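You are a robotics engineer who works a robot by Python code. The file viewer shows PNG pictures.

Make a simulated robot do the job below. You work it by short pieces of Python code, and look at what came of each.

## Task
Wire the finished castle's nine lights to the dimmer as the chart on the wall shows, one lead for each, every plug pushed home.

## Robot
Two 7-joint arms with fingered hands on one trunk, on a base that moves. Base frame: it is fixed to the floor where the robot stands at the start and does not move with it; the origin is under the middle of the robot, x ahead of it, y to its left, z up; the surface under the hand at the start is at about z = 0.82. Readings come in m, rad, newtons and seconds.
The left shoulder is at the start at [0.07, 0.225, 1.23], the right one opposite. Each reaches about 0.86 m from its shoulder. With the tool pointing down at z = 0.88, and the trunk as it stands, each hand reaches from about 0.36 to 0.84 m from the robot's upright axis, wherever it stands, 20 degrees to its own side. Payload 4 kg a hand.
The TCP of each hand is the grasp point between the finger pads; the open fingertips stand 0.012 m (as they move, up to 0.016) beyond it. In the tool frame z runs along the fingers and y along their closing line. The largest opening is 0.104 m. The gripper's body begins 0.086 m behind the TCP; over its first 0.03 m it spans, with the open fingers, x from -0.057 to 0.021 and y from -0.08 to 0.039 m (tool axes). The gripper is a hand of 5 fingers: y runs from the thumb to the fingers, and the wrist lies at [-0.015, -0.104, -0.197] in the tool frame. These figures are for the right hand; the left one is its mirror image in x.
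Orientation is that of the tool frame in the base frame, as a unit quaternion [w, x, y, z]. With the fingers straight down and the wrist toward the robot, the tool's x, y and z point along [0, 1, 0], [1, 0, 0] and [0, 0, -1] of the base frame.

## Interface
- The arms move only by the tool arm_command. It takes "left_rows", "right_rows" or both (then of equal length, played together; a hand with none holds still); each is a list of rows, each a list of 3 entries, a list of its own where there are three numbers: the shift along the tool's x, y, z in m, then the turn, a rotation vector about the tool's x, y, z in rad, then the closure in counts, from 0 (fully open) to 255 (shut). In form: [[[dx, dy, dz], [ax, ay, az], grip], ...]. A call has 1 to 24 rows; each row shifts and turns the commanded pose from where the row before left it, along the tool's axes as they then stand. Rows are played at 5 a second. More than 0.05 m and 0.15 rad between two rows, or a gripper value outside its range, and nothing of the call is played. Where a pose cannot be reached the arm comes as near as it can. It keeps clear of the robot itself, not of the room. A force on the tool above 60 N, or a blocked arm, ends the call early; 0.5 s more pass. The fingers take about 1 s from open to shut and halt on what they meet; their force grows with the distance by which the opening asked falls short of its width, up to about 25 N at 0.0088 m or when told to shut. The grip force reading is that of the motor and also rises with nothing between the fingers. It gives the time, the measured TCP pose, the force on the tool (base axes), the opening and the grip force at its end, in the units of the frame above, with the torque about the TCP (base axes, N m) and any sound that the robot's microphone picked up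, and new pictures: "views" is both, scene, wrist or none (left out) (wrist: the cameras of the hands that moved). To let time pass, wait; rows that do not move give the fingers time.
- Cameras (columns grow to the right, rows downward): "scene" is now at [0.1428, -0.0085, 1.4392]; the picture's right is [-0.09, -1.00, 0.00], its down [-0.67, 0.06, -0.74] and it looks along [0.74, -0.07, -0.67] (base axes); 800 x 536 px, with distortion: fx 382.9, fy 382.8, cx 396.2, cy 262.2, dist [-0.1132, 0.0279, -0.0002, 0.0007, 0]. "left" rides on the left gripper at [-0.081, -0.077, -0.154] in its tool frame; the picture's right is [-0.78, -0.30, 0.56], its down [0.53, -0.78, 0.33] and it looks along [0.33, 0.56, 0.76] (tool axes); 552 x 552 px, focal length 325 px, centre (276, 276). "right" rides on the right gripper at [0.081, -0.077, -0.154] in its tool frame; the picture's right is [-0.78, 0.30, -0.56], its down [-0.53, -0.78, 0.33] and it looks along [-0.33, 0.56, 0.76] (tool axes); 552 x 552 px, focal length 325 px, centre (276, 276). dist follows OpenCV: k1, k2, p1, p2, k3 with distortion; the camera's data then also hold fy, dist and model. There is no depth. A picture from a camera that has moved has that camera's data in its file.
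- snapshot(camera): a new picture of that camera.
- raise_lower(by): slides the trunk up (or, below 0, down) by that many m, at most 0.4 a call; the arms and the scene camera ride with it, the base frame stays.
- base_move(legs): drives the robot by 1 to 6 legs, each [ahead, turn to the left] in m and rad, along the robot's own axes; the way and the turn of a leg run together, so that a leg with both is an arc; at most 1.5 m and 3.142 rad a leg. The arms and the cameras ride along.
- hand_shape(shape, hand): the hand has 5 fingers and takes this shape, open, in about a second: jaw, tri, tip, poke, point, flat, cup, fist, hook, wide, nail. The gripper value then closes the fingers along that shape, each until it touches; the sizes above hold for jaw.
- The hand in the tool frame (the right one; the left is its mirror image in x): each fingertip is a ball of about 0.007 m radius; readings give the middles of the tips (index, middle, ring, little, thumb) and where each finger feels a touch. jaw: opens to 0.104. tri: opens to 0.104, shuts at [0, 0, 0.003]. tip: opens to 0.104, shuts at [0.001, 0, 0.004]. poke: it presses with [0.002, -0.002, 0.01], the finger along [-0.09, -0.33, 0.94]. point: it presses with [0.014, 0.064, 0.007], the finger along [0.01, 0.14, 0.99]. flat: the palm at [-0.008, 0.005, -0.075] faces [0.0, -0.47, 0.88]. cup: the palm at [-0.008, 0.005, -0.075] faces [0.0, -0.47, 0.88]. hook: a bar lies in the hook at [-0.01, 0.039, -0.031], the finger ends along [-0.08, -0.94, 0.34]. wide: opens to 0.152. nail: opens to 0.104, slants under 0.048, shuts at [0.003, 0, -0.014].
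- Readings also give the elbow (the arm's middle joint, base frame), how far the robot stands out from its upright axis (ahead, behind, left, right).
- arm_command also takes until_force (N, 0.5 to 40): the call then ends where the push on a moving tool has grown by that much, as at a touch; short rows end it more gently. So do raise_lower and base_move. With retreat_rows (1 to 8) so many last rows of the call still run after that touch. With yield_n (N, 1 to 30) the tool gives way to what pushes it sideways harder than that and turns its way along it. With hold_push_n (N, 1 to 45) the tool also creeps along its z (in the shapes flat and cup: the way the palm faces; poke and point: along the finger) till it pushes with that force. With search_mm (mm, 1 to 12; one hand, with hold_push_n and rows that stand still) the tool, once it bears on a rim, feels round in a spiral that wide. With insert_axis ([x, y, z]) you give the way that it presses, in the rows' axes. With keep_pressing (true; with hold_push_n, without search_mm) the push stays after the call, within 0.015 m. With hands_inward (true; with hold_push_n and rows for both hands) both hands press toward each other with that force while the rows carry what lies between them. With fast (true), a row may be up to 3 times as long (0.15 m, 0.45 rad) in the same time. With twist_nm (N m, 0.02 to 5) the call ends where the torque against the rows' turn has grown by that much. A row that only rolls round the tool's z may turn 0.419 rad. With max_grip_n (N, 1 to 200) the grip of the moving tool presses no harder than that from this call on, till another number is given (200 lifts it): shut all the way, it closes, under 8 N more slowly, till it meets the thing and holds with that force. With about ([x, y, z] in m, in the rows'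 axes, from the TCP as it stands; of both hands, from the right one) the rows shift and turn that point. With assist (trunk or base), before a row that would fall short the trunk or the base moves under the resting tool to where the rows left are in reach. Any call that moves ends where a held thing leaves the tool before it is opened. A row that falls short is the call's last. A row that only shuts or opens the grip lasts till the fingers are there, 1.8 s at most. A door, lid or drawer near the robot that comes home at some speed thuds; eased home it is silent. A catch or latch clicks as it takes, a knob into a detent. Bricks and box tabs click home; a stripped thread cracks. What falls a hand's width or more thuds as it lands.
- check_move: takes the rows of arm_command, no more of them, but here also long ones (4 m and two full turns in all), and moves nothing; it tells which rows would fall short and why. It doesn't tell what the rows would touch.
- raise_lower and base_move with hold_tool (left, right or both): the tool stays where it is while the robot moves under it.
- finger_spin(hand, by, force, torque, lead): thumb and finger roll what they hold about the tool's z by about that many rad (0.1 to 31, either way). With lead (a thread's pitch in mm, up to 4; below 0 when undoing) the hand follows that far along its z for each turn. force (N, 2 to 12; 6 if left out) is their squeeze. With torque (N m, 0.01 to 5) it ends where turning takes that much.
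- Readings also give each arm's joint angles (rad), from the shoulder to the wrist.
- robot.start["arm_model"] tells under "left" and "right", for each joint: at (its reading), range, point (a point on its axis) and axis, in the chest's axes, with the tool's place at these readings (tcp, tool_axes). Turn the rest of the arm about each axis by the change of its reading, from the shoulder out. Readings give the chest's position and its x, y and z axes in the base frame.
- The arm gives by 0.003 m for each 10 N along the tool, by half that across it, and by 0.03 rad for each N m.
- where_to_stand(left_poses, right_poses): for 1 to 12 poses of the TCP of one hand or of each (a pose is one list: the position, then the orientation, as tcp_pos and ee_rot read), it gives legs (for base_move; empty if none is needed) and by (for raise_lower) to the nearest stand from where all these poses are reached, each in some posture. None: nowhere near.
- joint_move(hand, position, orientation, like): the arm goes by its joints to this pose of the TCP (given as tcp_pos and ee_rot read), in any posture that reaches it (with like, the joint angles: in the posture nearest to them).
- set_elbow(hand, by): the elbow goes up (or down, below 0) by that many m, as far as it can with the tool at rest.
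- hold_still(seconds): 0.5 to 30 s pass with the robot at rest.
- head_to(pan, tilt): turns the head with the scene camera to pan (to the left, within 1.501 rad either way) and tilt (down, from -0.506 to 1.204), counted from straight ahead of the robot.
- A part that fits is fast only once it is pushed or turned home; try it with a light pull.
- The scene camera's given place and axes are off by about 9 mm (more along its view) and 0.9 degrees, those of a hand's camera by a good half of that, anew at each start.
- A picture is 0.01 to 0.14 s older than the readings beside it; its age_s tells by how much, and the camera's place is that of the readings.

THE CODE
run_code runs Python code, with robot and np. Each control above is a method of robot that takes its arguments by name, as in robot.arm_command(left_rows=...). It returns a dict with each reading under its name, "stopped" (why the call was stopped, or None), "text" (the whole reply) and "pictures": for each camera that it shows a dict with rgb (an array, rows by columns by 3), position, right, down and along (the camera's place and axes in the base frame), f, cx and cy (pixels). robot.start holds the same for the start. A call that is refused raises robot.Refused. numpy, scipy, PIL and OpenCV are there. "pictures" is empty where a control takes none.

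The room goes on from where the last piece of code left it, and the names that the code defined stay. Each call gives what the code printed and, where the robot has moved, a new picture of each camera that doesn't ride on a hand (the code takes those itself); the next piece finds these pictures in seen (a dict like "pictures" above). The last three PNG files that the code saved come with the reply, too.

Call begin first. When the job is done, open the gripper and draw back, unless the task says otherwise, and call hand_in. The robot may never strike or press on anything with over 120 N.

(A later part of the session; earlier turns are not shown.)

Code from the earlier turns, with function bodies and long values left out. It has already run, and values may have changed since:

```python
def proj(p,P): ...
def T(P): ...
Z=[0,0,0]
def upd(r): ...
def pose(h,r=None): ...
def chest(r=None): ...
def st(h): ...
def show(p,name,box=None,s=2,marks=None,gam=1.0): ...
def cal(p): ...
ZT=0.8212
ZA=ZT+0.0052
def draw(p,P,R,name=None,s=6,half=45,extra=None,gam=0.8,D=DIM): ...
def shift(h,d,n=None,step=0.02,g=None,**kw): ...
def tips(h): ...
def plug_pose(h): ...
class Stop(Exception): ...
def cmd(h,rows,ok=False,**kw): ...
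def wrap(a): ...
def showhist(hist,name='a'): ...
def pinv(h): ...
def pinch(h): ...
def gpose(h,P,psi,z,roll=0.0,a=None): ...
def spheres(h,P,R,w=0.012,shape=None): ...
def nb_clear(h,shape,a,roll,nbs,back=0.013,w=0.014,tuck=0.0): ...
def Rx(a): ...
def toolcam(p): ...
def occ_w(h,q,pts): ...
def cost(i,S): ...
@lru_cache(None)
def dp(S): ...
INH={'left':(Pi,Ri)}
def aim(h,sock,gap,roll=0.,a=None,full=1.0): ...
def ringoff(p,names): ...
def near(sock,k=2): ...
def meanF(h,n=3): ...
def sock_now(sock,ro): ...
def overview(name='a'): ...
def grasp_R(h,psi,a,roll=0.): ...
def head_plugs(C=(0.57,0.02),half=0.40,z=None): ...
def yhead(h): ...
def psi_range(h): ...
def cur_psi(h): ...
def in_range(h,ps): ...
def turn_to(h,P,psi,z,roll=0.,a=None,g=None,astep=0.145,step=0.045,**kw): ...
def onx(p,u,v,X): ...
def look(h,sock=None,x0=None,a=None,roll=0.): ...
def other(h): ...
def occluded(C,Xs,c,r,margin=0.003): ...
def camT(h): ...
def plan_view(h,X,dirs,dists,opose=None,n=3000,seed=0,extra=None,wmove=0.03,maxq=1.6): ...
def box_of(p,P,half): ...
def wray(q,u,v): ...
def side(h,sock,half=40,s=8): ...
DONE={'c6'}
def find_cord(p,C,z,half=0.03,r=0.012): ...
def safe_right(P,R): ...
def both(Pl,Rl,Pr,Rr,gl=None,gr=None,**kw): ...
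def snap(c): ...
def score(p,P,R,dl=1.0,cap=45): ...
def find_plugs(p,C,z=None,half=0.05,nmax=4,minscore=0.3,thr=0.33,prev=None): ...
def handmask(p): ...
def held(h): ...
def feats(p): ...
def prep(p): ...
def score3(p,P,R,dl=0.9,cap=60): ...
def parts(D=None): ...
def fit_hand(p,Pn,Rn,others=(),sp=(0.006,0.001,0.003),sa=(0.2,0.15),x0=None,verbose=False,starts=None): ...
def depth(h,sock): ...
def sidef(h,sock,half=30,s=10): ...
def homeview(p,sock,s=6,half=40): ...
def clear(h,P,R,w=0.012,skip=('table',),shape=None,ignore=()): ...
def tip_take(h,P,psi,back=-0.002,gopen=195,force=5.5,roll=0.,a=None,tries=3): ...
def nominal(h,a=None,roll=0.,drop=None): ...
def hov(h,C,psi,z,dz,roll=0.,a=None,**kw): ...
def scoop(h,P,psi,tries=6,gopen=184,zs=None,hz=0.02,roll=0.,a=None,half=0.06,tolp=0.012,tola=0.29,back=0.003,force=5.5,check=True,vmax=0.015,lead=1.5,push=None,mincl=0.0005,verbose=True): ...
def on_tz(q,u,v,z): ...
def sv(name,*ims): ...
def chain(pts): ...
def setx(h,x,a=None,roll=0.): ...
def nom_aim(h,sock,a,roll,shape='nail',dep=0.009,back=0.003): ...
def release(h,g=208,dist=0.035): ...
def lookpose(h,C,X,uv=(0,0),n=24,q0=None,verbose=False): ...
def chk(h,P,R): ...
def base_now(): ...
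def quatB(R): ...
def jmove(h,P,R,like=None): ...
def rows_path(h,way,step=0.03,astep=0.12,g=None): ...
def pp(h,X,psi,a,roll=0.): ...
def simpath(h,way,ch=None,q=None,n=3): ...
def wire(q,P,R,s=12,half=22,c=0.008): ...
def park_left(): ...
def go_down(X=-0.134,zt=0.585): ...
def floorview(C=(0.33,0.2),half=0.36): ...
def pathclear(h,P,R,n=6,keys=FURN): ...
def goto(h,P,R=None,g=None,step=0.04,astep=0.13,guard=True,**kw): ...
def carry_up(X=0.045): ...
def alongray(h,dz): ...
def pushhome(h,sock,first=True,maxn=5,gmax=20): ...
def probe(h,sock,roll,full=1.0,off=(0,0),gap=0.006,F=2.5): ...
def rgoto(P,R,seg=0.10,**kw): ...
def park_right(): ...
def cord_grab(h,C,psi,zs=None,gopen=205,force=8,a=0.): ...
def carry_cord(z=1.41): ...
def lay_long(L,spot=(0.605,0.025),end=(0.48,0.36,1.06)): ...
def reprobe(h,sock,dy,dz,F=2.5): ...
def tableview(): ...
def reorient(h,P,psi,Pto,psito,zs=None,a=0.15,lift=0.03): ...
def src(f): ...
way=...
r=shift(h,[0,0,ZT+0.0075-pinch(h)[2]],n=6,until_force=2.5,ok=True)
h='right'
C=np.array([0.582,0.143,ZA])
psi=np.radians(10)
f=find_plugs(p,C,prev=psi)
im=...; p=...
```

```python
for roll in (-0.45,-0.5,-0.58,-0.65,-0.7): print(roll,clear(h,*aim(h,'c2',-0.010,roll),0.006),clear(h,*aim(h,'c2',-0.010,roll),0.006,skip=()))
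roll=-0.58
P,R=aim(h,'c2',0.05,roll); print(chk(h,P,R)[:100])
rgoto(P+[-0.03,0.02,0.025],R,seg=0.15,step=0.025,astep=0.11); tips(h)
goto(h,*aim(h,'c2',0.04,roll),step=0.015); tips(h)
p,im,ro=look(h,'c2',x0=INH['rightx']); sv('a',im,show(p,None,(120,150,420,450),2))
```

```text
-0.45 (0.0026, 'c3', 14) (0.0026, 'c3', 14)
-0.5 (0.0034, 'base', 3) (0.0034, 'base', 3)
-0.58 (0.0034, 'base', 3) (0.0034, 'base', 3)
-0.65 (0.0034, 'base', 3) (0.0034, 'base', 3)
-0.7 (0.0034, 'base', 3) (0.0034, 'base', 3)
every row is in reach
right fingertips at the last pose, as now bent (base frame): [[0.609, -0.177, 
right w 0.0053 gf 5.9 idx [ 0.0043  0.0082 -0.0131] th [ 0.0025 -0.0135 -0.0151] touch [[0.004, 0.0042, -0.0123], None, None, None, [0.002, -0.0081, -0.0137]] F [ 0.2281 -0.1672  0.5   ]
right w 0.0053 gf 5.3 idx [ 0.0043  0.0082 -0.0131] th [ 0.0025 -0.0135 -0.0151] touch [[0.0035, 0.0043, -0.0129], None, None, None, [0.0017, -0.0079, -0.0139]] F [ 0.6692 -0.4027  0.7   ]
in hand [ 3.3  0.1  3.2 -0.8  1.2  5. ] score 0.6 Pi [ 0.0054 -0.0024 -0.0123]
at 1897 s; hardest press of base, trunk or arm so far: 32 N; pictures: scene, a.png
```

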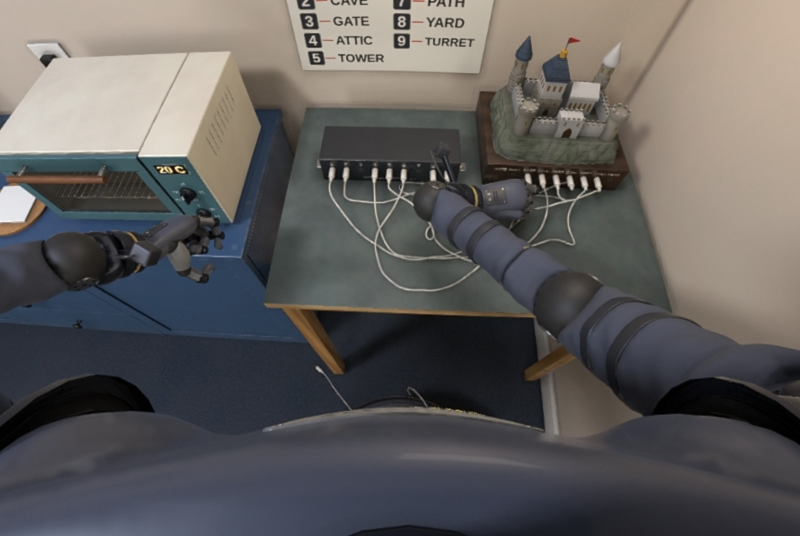

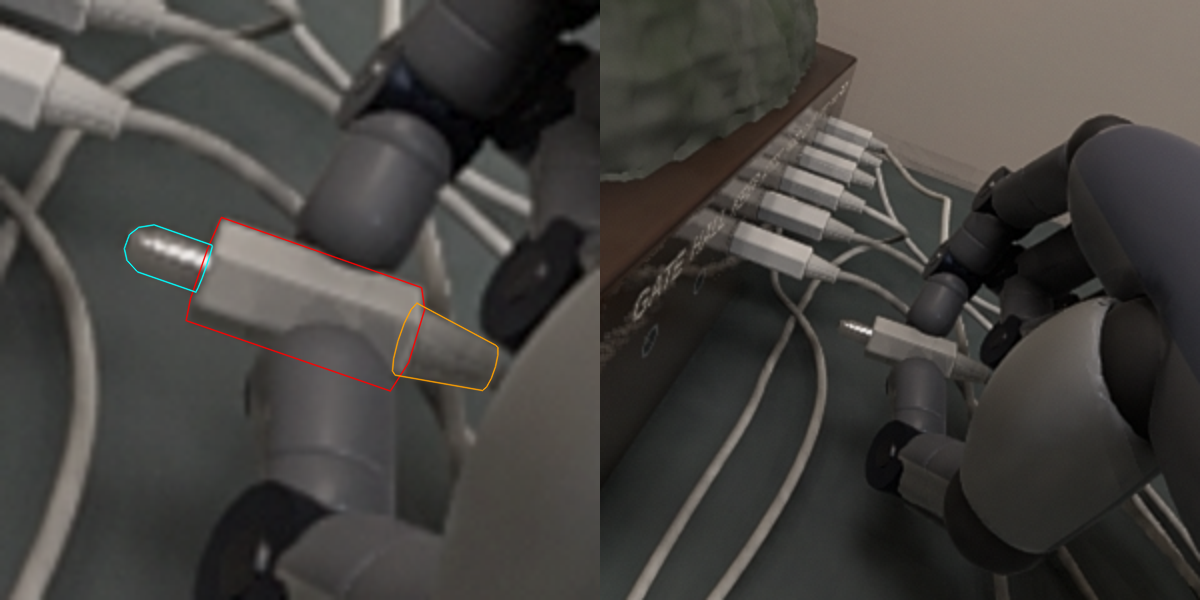

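```python
setx(h,[3.1,0.1,2.8,-0.6,1.2,4.5])
d=probe(h,'c2',roll); tips(h)
```

```text
aimed [-6.7 -0.4 -1.4]
probe True [1.4 1.7 0.3] [-0.5 -0.4  0.4] 0.0053
right w 0.0053 gf 6.1 idx [ 0.0039  0.0091 -0.0129] th [ 0.0016 -0.0132 -0.0151] touch [[0.0026, 0.0036, -0.0121], None, None, None, [0.0021, -0.0071, -0.0147]] F [-0.5473 -0.3879  0.4   ]
at 1905 s; hardest press of base, trunk or arm so far: 32 N; pictures: scene, a.png
```

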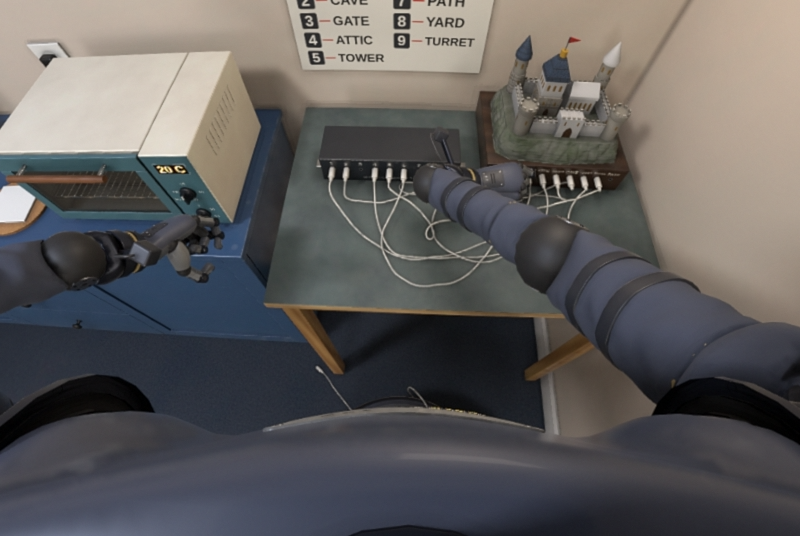

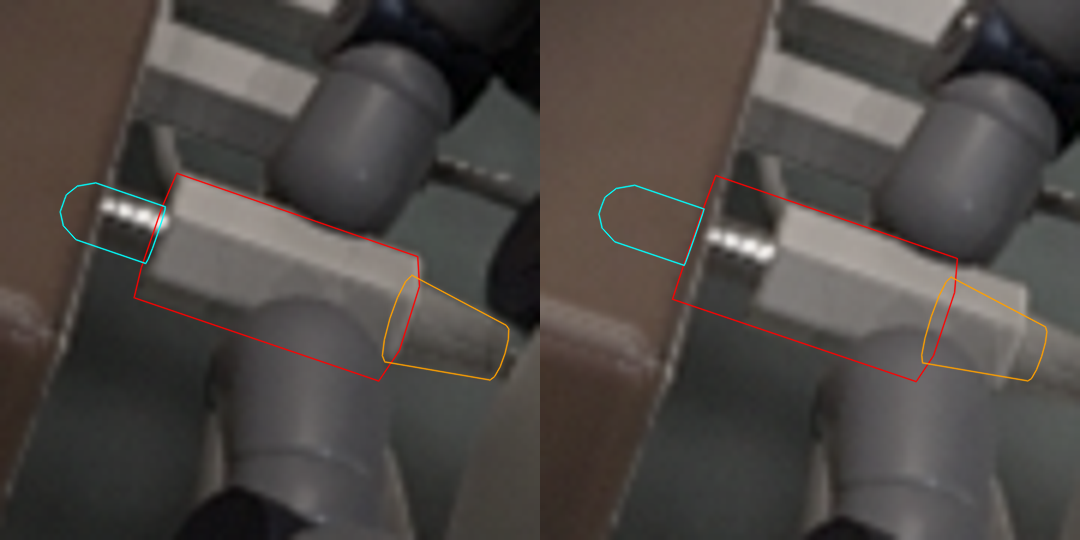

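```python
r=shift(h,[0.005,-0.0005,0],n=7,until_force=5,max_grip_n=12,ok=True); print(r['stopped'],r.get('heard'),depth(h,'c2').round(1),T(r[h+'_wrist_force']).round(1)); tips(h)
p=cal(snap(h)); q=toolcam(p); sv('a',draw(q,*INH[h],s=6,half=45),homeview(p,'c2',half=45))
```

```text
stopped in row 7 (right hand): the force on the tool changed by as much as was asked; the commanded pose now lies on the row's line, as far along as the tool got None [ 4.5  0.9 -0.6] [-2.5  0.2 -0.2]
right w 0.0044 gf 11.8 idx [ 0.0036  0.0072 -0.0129] th [ 0.0016 -0.0132 -0.0151] touch [[0.0025, 0.0036, -0.0117], None, None, None, [0.0031, -0.0076, -0.0119]] F [-2.4634  0.2272 -0.2   ]
at 1910 s; hardest press of base, trunk or arm so far: 32 N; pictures: scene, a.png
```

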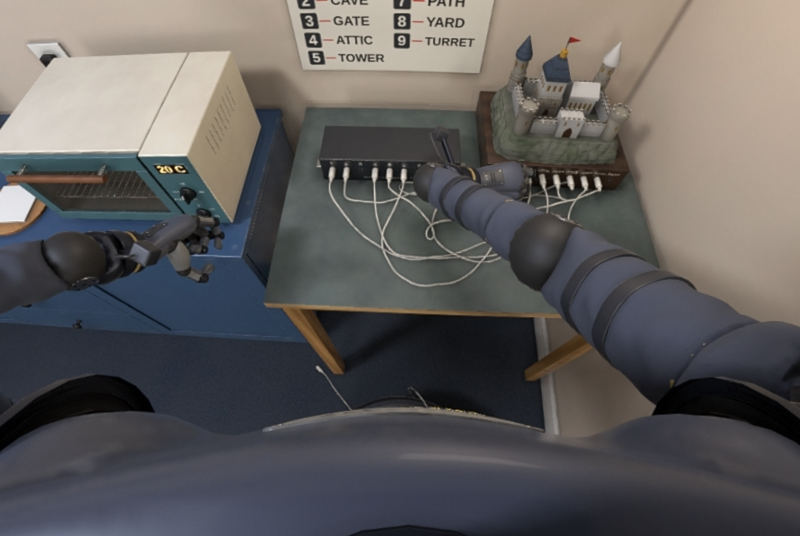

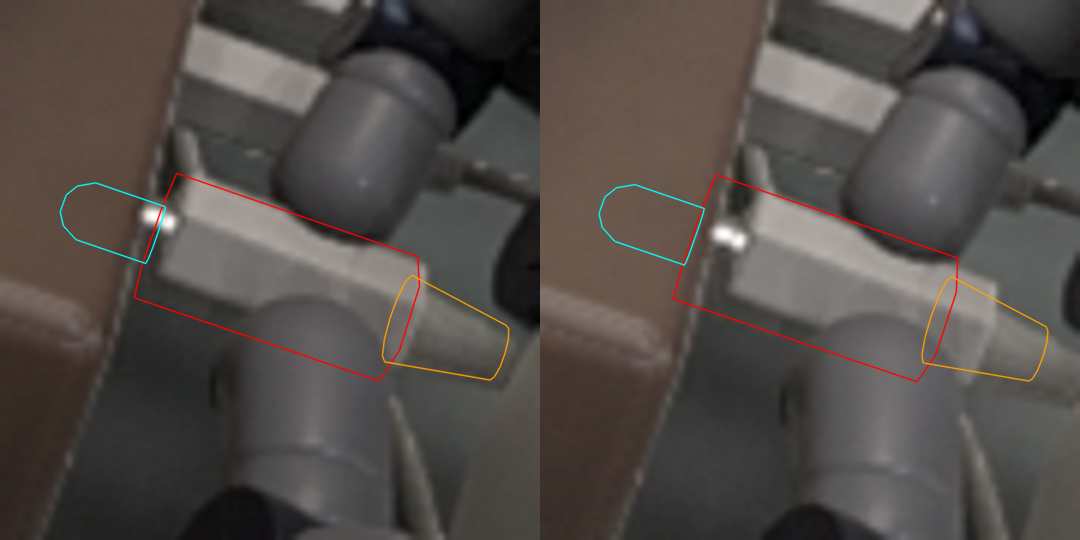

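```python
ok=pushhome(h,'c2',first=False,maxn=3); print(ok); tips(h)
if ok:
    release(h); DONE.add('c2')
p=cal(snap(h)); sv('a',homeview(p,'c2',half=45),show(p,None,None,1))
```

```text
0 False None [-7.2  1.1 -1.7] [ 8.3  0.6 -1.7] 0.0035
1 False snap [-9.   1.5 -0.9] [10.2  1.9 -1. ] 0.0036
after [-12.7   2.7   0.5] [10.7  2.1 -0.6]
True
right w 0.0032 gf 21.8 idx [ 0.0036  0.0072 -0.0129] th [ 0.0017 -0.0121 -0.0152] touch [[0.0032, 0.0042, -0.0112], None, None, None, [0.004, -0.008, -0.0107]] F [-12.6597   2.7022   0.5   ]
right w 0.0199 gf 0.0 idx [ 0.0033  0.0178 -0.0132] th [ 0.0019 -0.0179 -0.0148] touch None F [-0.8059 -0.0231 -0.4   ]
at 1921 s; hardest press of base, trunk or arm so far: 32 N; pictures: scene, a.png
```

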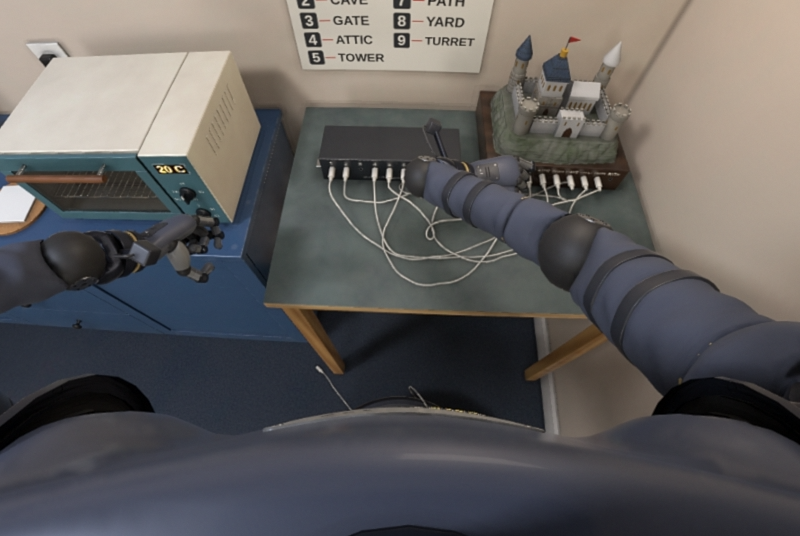

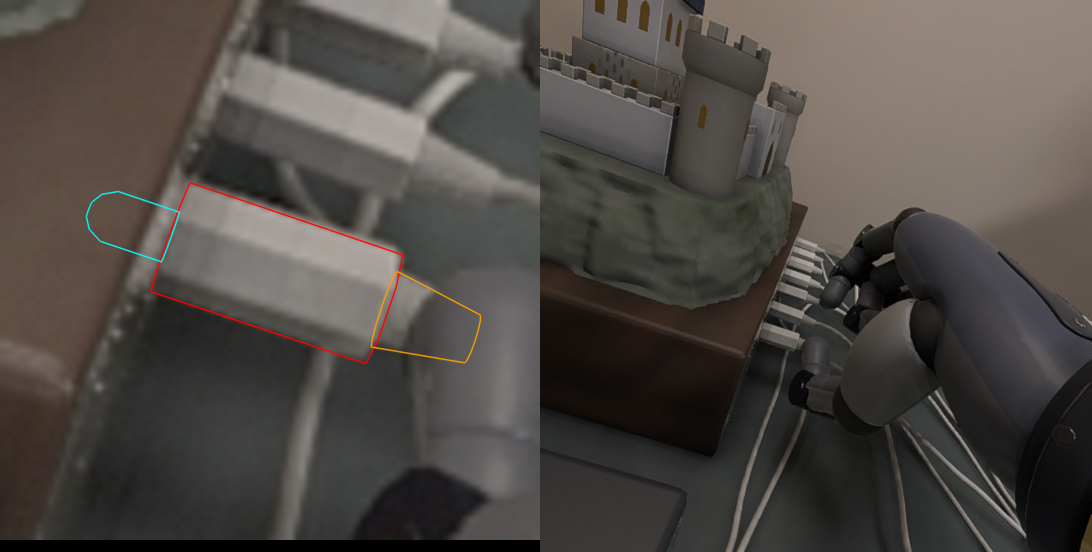

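```python
park_right()
b=base_now(); r=upd(robot.base_move(legs=[[float(-0.134-b[0]),0]])); print(r['stopped'],r.get('heard'),base_now())
upd(robot.head_to(pan=0.,tilt=1.2))
sv('a',floorview())
```

```text
right P [ 0.5075 -0.1439  1.016 ] F [-0.2886 -0.7528 -0.1   ] w 0.0278 gf 0.0 elb [ 0.177  -0.2736  1.0552] q [0.082, 0.654, -0.187, 2.337, 0.152, -1.803, 1.286] t 1929.3
None None [-0.1352  0.1355  0.043 ]
at 1932 s; hardest press of base, trunk or arm so far: 32 N; pictures: scene, a.png
```

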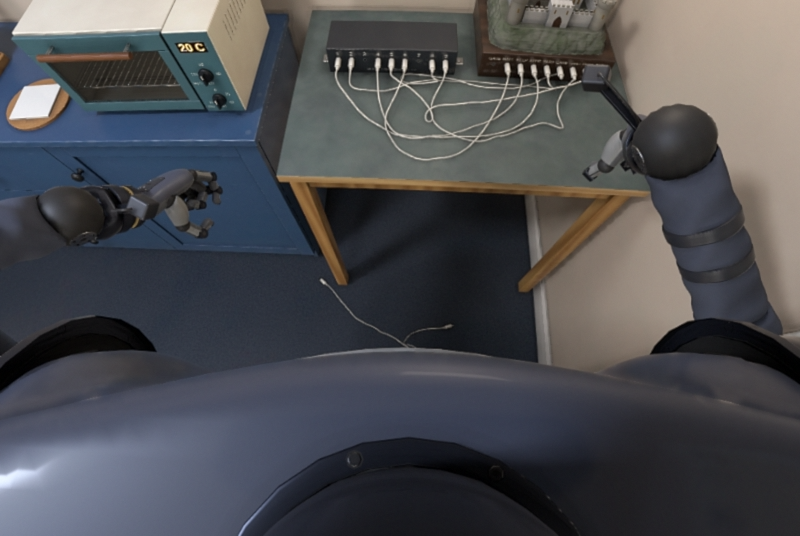

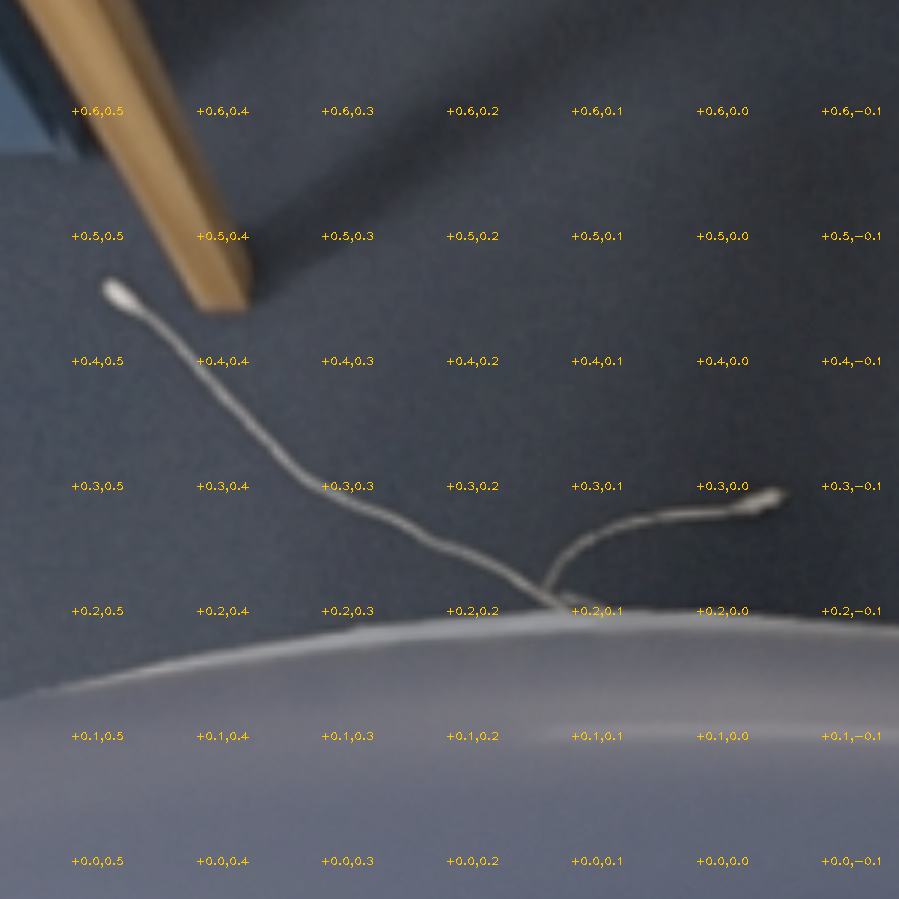

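```python
for hh in ('left','right'):
    c,r_=spheres(hh,*pose(hh),0.03); print(hh,(c[:,0]+r_).max()); assert (c[:,0]+r_).max()<0.395
dz=0.585-chest()[0][2]; assert pinch('left')[2]+dz>0.12 and pinch('right')[2]+dz>0.12
for k in range(2):
    r=upd(robot.raise_lower(by=float(dz/2))); assert not r['stopped'],r['stopped']
st('left'); st('right')
upd(robot.head_to(pan=0.,tilt=1.1))
sv('a',floorview())
```

```text
left 0.30758539129526014
right 0.3656993557558996
left P [0.2453 0.4611 0.2048] F [-0.5699 -0.8973  0.5   ] w 0.0279 gf 0.0 elb [-0.0606  0.6923  0.5685] q [1.204, 1.525, -1.934, 2.093, 0.735, -0.265, 1.049] t 1946.0
right P [ 0.322  -0.1515  0.2862] F [0.7071 0.0079 0.    ] w 0.0278 gf 0.1 elb [-0.0078 -0.2847  0.3249] q [0.084, 0.654, -0.183, 2.337, 0.155, -1.806, 1.286] t 1946.0
at 1947 s; hardest press of base, trunk or arm so far: 32 N; pictures: scene, a.png
```

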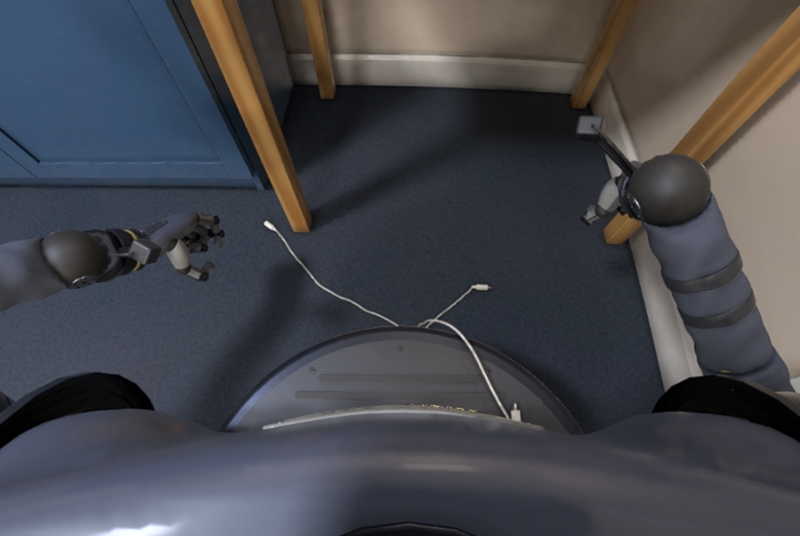

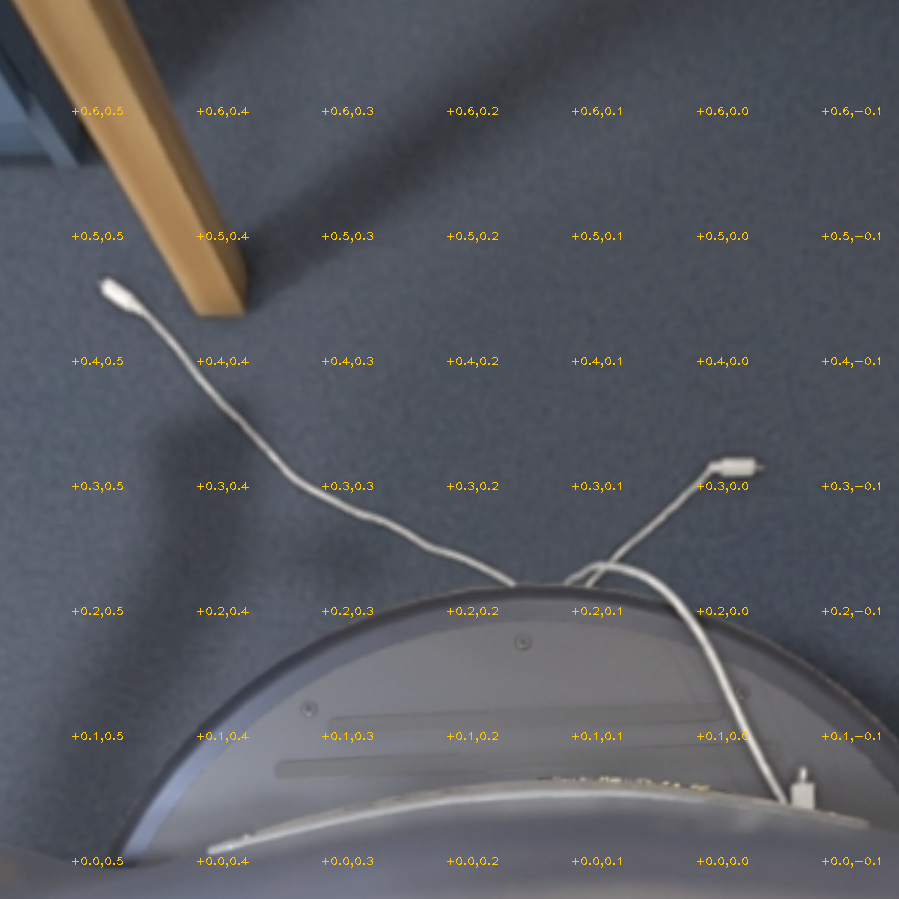

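```python
h='left'; C=np.array([0.31,0.01,0.0052]); psi=np.radians(-90)
Pg,Rg=gpose(h,C,psi,0.05); print(chk(h,Pg,Rg)[:200]); print(chk(h,*gpose(h,C,psi,0.007))[:200])
cr,rr=spheres('right',*pose('right'),0.03); cl,rl=spheres(h,Pg,Rg,0.03); print('to right hand',(np.linalg.norm(cr[:,None]-cl[None],axis=2)-rr[:,None]-rl[None]).min())
print(clear(h,Pg,Rg,0.03))
```

```text
every row is in reach
left fingertips at the last pose, as now bent (base frame): [[0.329, -0.039, 0.048], [0.308, -0.013, 0.074], [0.308, 0.006, 0.076], [0.309, 0.019, 0.077], [0.287, -0.032, 0.049]]
every row is in reach
left fingertips at the last pose, as now bent (base frame): [[0.329, -0.039, 0.005], [0.308, -0.013, 0.031], [0.308, 0.006, 0.033], [0.309, 0.019, 0.034], [0.287, -0.032, 0.006]]
to right hand 0.11077660865455388
(0.2841, 'legL', 59)
at 1951 s; hardest press of base, trunk or arm so far: 32 N; pictures: scene
```

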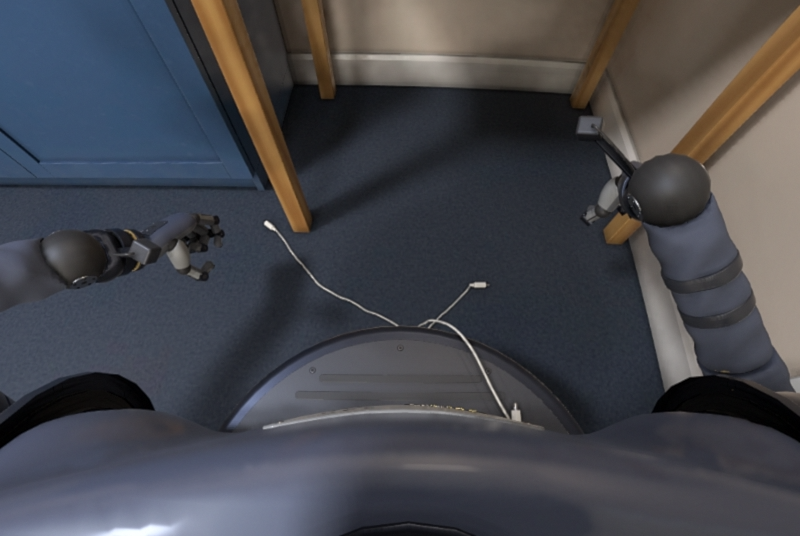

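```python
cmd(h,rows_path(h,[pp(h,(0.30,0.2,0.13),-88,0.4),pp(h,(0.315,0.035,0.07),-88,0.4)],0.045,0.145,g=184))
f,ps=head_plugs((0.33,0.05),0.2,0.0052); print([(x[0].round(3),np.degrees(x[1]).round()) for x in f])
p=cal(snap(h)); f=find_plugs(p,np.array([0.32,0.015,0.0052]),z=0.0052,half=0.07,prev=psi); print([(x[0].round(4),np.degrees(x[1]).round(),round(x[2],2)) for x in f])
if f and f[0][2]>0.4:
    hov(h,f[0][0],f[0][1],0.008,0.035)
    ok,hist=scoop(h,f[0][0],f[0][1],zs=0.,back=0.003); print(ok)
    if ok:
        shift(h,[0,0,0.04],n=4); tips(h); p,im,ro=look(h,None); sv('a',im,show(p,None,None,1))
    else: sv('a',show(cal(snap(h)),None,None,1))
else: sv('a',show(p,None,None,1))
```

```text
[]
[(array([ 0.3106, -0.015 ,  0.0052]), np.float64(-79.0), np.float64(0.87))]
0 1958.8 [ 0.3132 -0.0135  0.0052] -77.0 0.73 d 0.0108 ang 0.03 speed 0.0 (0.306, 'legL', 59)
1 1959.7 [ 0.3143 -0.0112  0.0052] -76.0 0.74 d 0.0087 ang 0.02 speed 0.0028 (0.3, 'legL', 59)
left w 0.0053 gf 5.7 idx [-0.0037  0.0077 -0.0127] th [-0.0035 -0.0132 -0.0156] touch [[-0.0047, 0.0029, -0.011], None, None, None, [-0.0027, -0.0083, -0.012]] F [-1.1791  1.7406  3.8   ]
pinch [ 0.3157 -0.0039  0.0097] 1960.7 1962.8
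True
left w 0.0048 gf 5.8 idx [-0.0037  0.0077 -0.0127] th [-0.0035 -0.0132 -0.0156] touch [[-0.0029, 0.0033, -0.0103], None, None, None, [-0.0015, -0.0077, -0.0112]] F [ 0.0226  0.5094 -0.6   ]
in hand [ 6.3 -0.3  1.4 -0.9 -0.6 -3.9] score 0.81 Pi [-0.0075 -0.0027 -0.0094]
at 1964 s; hardest press of base, trunk or arm so far: 32 N; pictures: scene, a.png
```

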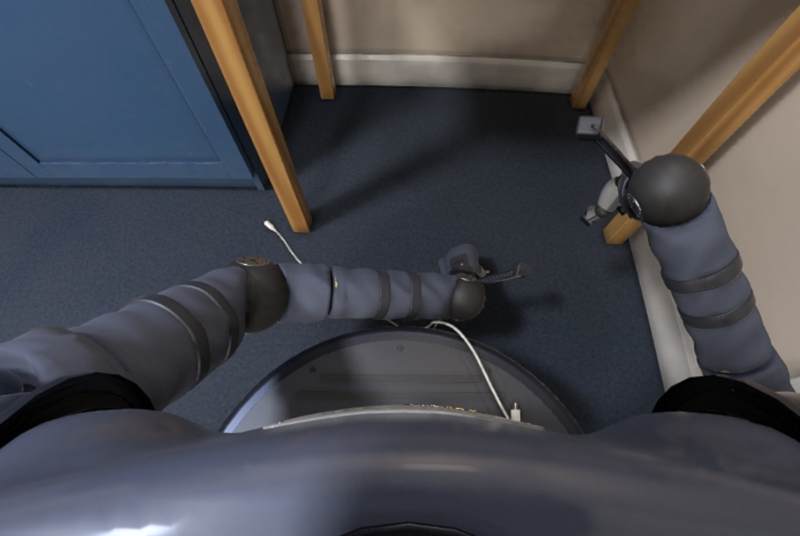

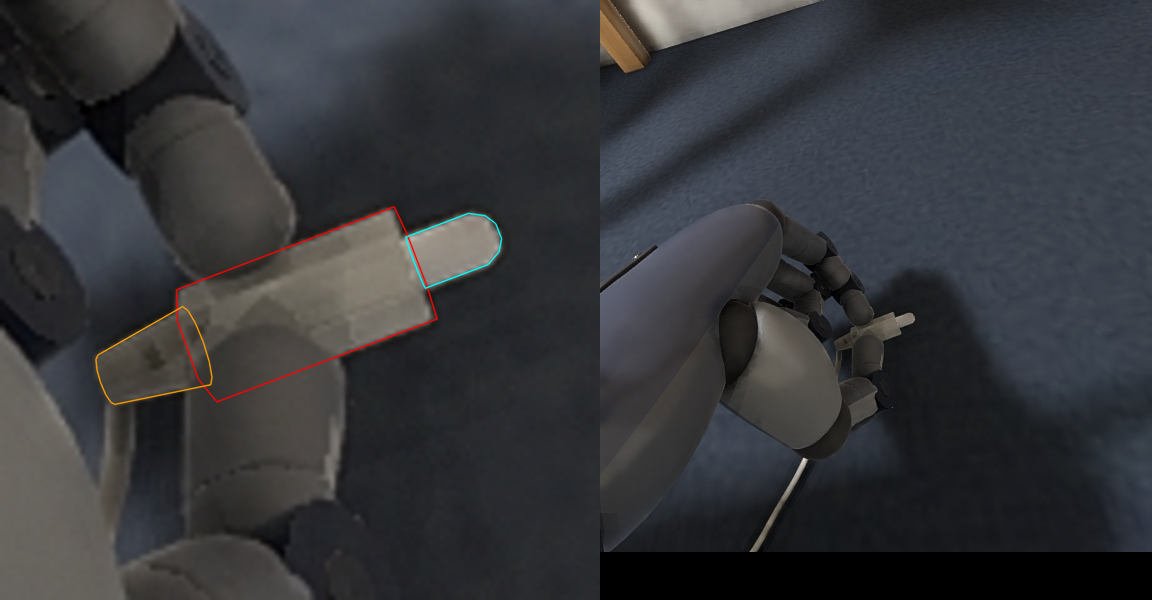

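```python
cmd(h,rows_path(h,[pp(h,(0.30,0.08,0.15),-80,0.4),pp(h,(0.27,0.22,0.30),-85,0.4)],0.025,0.1)); tips(h)
ps=snap('scene'); sv('a',show(ps,None,(200,170,600,440),2.5))
```

```text
left w 0.0048 gf 4.7 idx [-0.0037  0.0077 -0.0127] th [-0.0035 -0.0132 -0.0156] touch [[-0.0022, 0.0032, -0.0104], None, None, None, [-0.0012, -0.0081, -0.0116]] F [ 0.2586 -0.3648  1.    ]
at 1971 s; hardest press of base, trunk or arm so far: 32 N; pictures: scene, a.png
```

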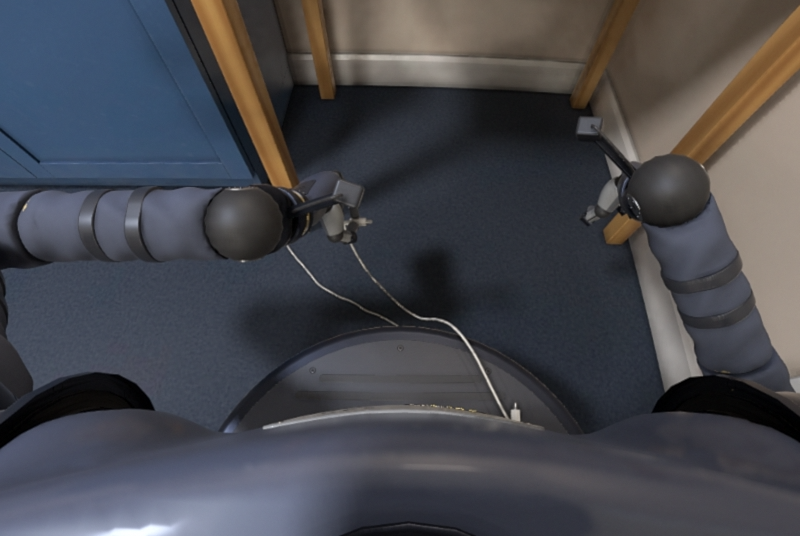

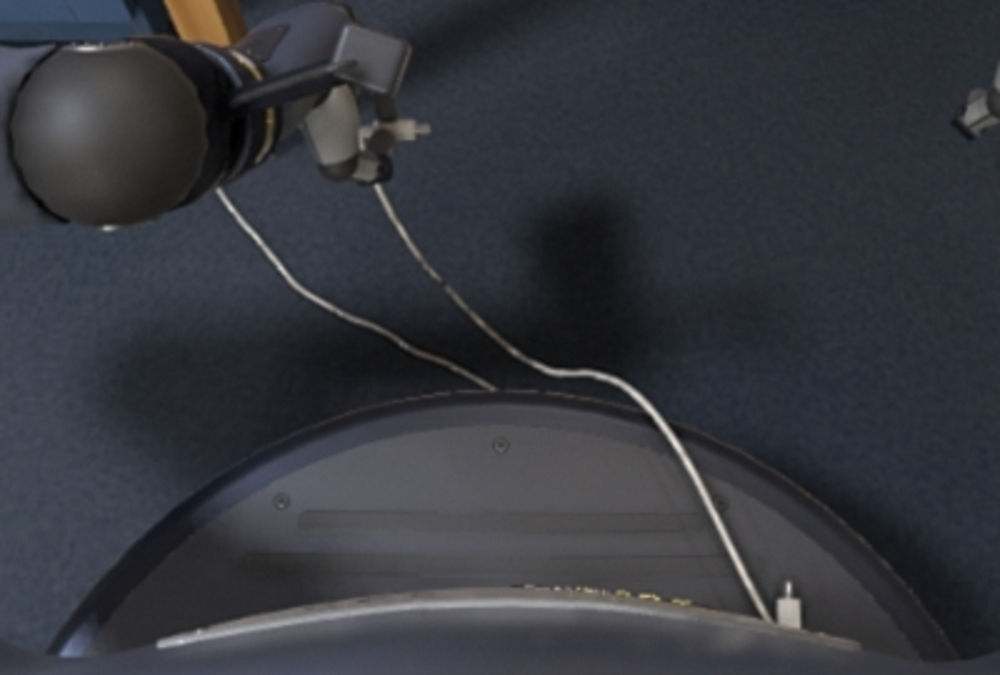

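```python
r=upd(robot.raise_lower(by=0.365)); print(r['stopped'],r.get('heard')); tips(h); s1=snap('scene')
r=upd(robot.raise_lower(by=float(1.315-chest()[0][2]))); print(r['stopped'],r.get('heard')); tips(h); s2=snap('scene')
sv('a',show(s1,None,(200,170,600,440),1.8),show(s2,None,(200,170,600,440),1.8))
```

```text
None None
left w 0.0048 gf 5.8 idx [-0.0037  0.0077 -0.0127] th [-0.0035 -0.0132 -0.0156] touch [[-0.0038, 0.003, -0.0085], None, None, None, [-0.0016, -0.0076, -0.0098]] F [-1.2165  0.0148  0.    ]
None None
left w 0.0048 gf 5.6 idx [-0.0037  0.0077 -0.0127] th [-0.0035 -0.0132 -0.0156] touch [[-0.0035, 0.0035, -0.0087], None, None, None, [-0.002, -0.0076, -0.0099]] F [ 0.6008 -0.6156  0.4   ]
at 1984 s; hardest press of base, trunk or arm so far: 32 N; pictures: scene, a.png
```

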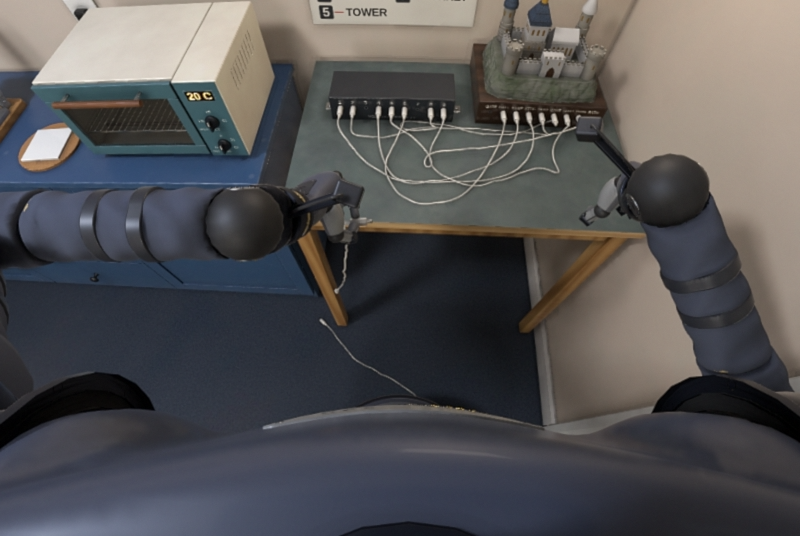

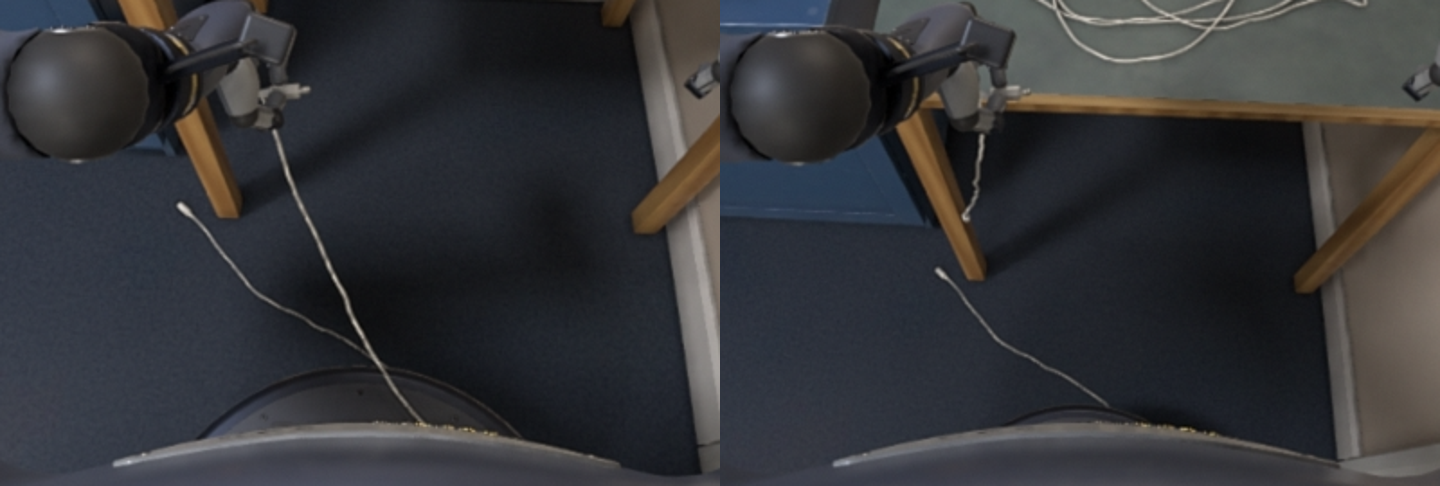

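```python
carry_up(0.05)
upd(robot.hold_still(seconds=1.0))
sv('a',tableview()); st('left')
```

```text
left w 0.0048 gf 3.5 idx [-0.0037  0.0077 -0.0127] th [-0.0014 -0.0127 -0.0155] touch [[-0.0012, 0.0039, -0.0086], None, None, None, [-0.0026, -0.0079, -0.0099]] F [-0.4715  0.4332  0.2   ]
None None [0.0508 0.1414 0.049 ]
left P [0.5468 0.1427 1.4972] F [0.4637 0.2739 0.4   ] w 0.0048 gf 3.1 elb [0.3721 0.5633 1.3649] q [1.707, 0.634, -0.993, 2.129, 0.88, -1.171, 2.442] t 1994.5
at 1995 s; hardest press of base, trunk or arm so far: 32 N; pictures: scene, a.png
```

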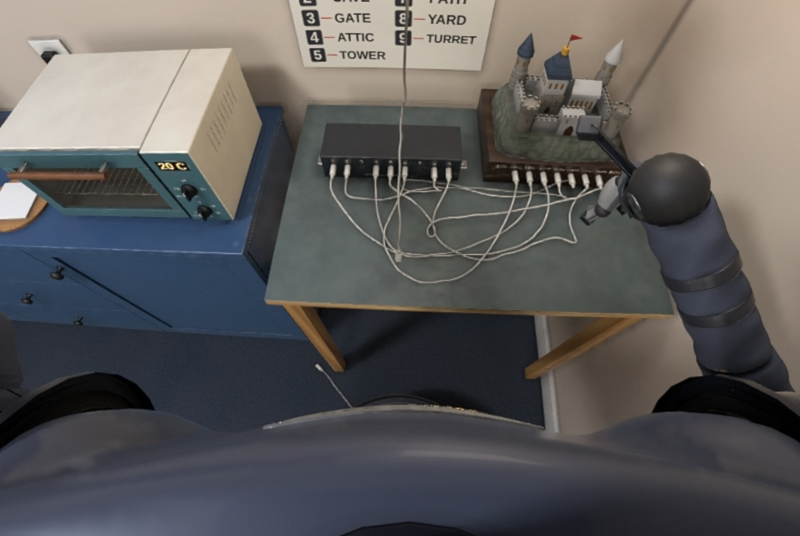

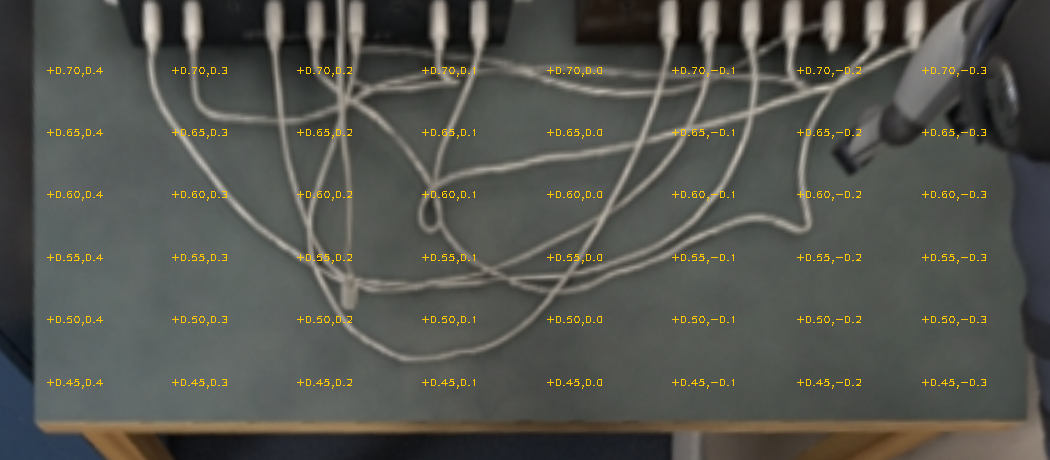

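```python
way=[pp(h,(0.615,0.015,1.50),-72,1.4)]
print(chk(h,*way[0])[:100])
cmd(h,rows_path(h,way,0.015,0.1)); upd(robot.hold_still(seconds=2.0)); s0=snap('scene'); pr=cal(snap('right'))
print(pinch(h)); sv('a',show(s0,None,(340,140,560,310),4,marks=proj(s0,np.array([[0.615,0.04,z] for z in (0.822,0.85,0.88,0.95,1.05)]))),show(pr,None,None,1))
```

```text
every row is in reach
left fingertips at the last pose, as now bent (base frame): [[0.619, -0.078, 1
[0.6156 0.0159 1.4978]
at 2003 s; hardest press of base, trunk or arm so far: 32 N; pictures: scene, a.png
```

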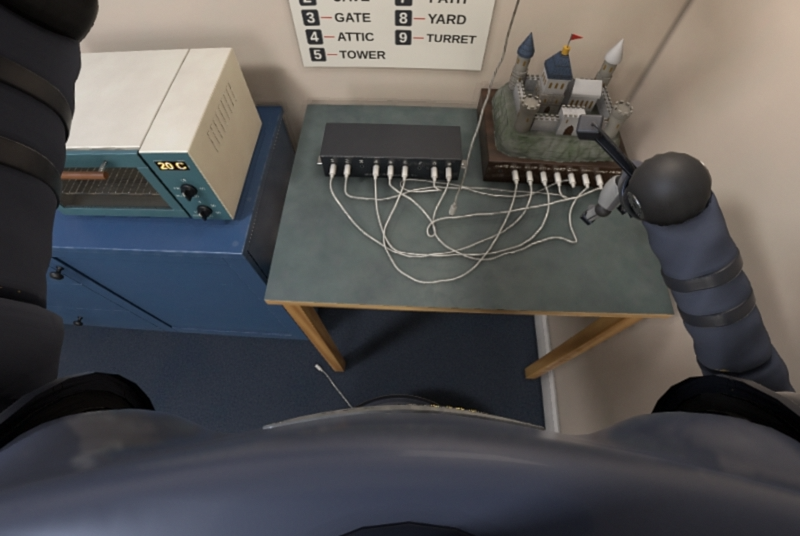

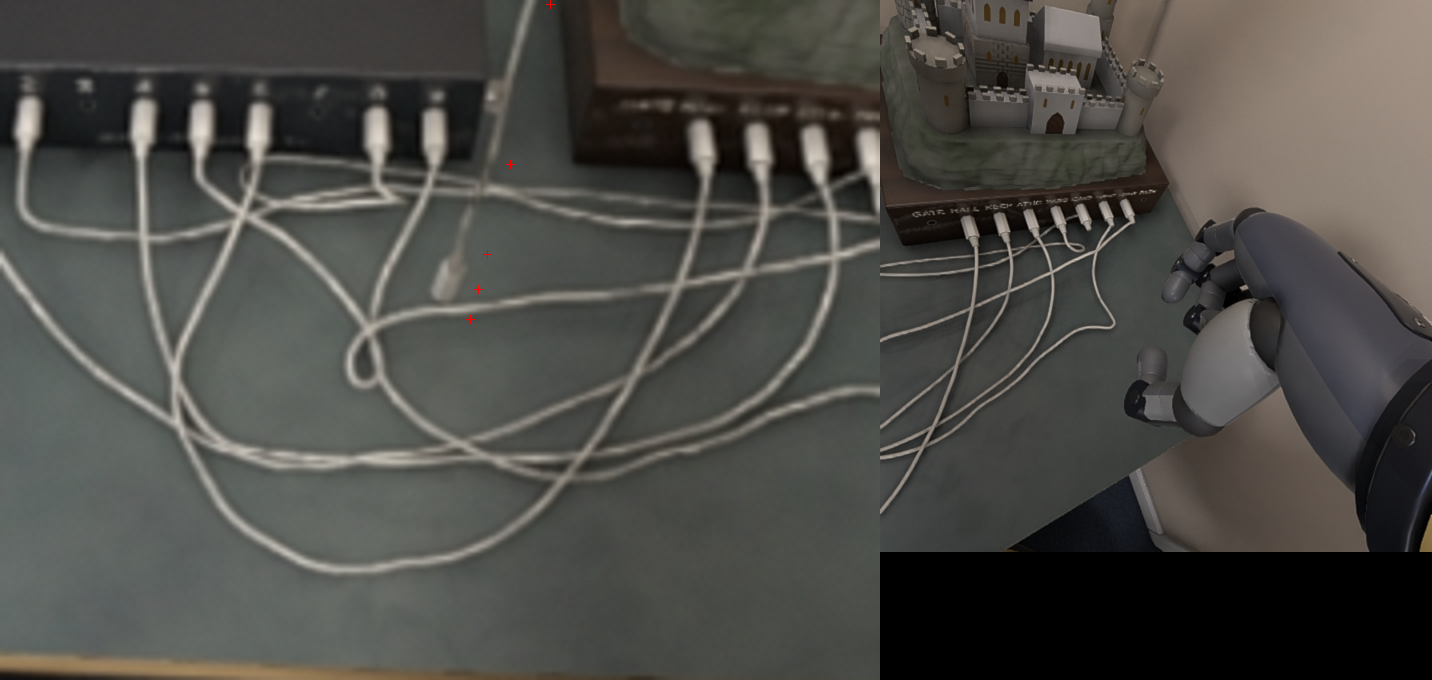

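```python
cmd(h,rows_path(h,[pp(h,(0.608,-0.003,1.49),-72,1.4),pp(h,(0.605,-0.005,1.462),-72,1.4)],0.008,0.1)); s1=snap('scene')
cmd(h,rows_path(h,[pp(h,(0.57,-0.005,1.44),-72,1.35),pp(h,(0.49,0.0,1.385),-72,1.25)],0.013,0.1)); s2=snap('scene'); tips(h)
sv('a',*[show(q,None,(340,140,560,310),3) for q in (s1,s2)])
```

```text
left w 0.0055 gf 2.7 idx [-0.0045  0.0083 -0.0135] th [-0.0023 -0.0127 -0.015 ] touch [[-0.0012, 0.0038, -0.0089], None, None, None, [-0.0013, -0.0065, -0.0101]] F [-0.593  -0.0914 -0.3   ]
at 2011 s; hardest press of base, trunk or arm so far: 32 N; pictures: scene, a.png
```

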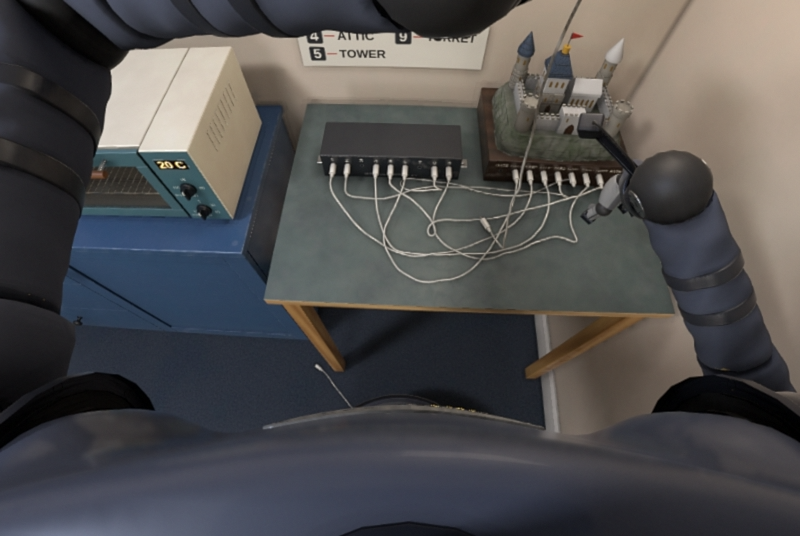

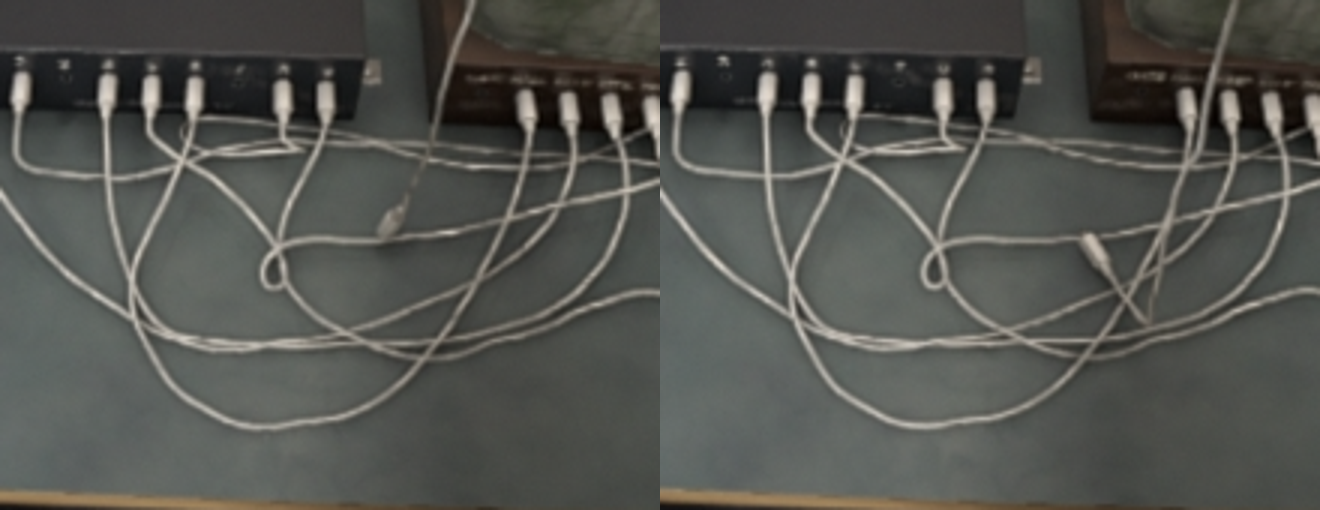

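```python
cmd(h,rows_path(h,[pp(h,(0.56,0.0,1.45),-72,1.35),pp(h,(0.583,0.025,1.48),-72,1.4)],0.012,0.1)); upd(robot.hold_still(seconds=1.5)); s0=snap('scene')
cmd(h,rows_path(h,[pp(h,(0.583,0.025,1.457),-72,1.4)],0.008,0.1)); s1=snap('scene')
cmd(h,rows_path(h,[pp(h,(0.55,0.03,1.44),-72,1.35),pp(h,(0.485,0.04,1.385),-72,1.25)],0.013,0.1)); s2=snap('scene'); tips(h)
sv('a',*[show(q,None,(360,140,540,310),3) for q in (s0,s1,s2)])
```

```text
left w 0.005 gf 2.5 idx [-0.0038  0.0082 -0.0134] th [-0.0029 -0.0128 -0.0149] touch [[-0.001, 0.0031, -0.0086], None, None, None, [-0.0004, -0.0084, -0.0101]] F [0.1519 0.327  0.    ]
at 2023 s; hardest press of base, trunk or arm so far: 32 N; pictures: scene, a.png
```

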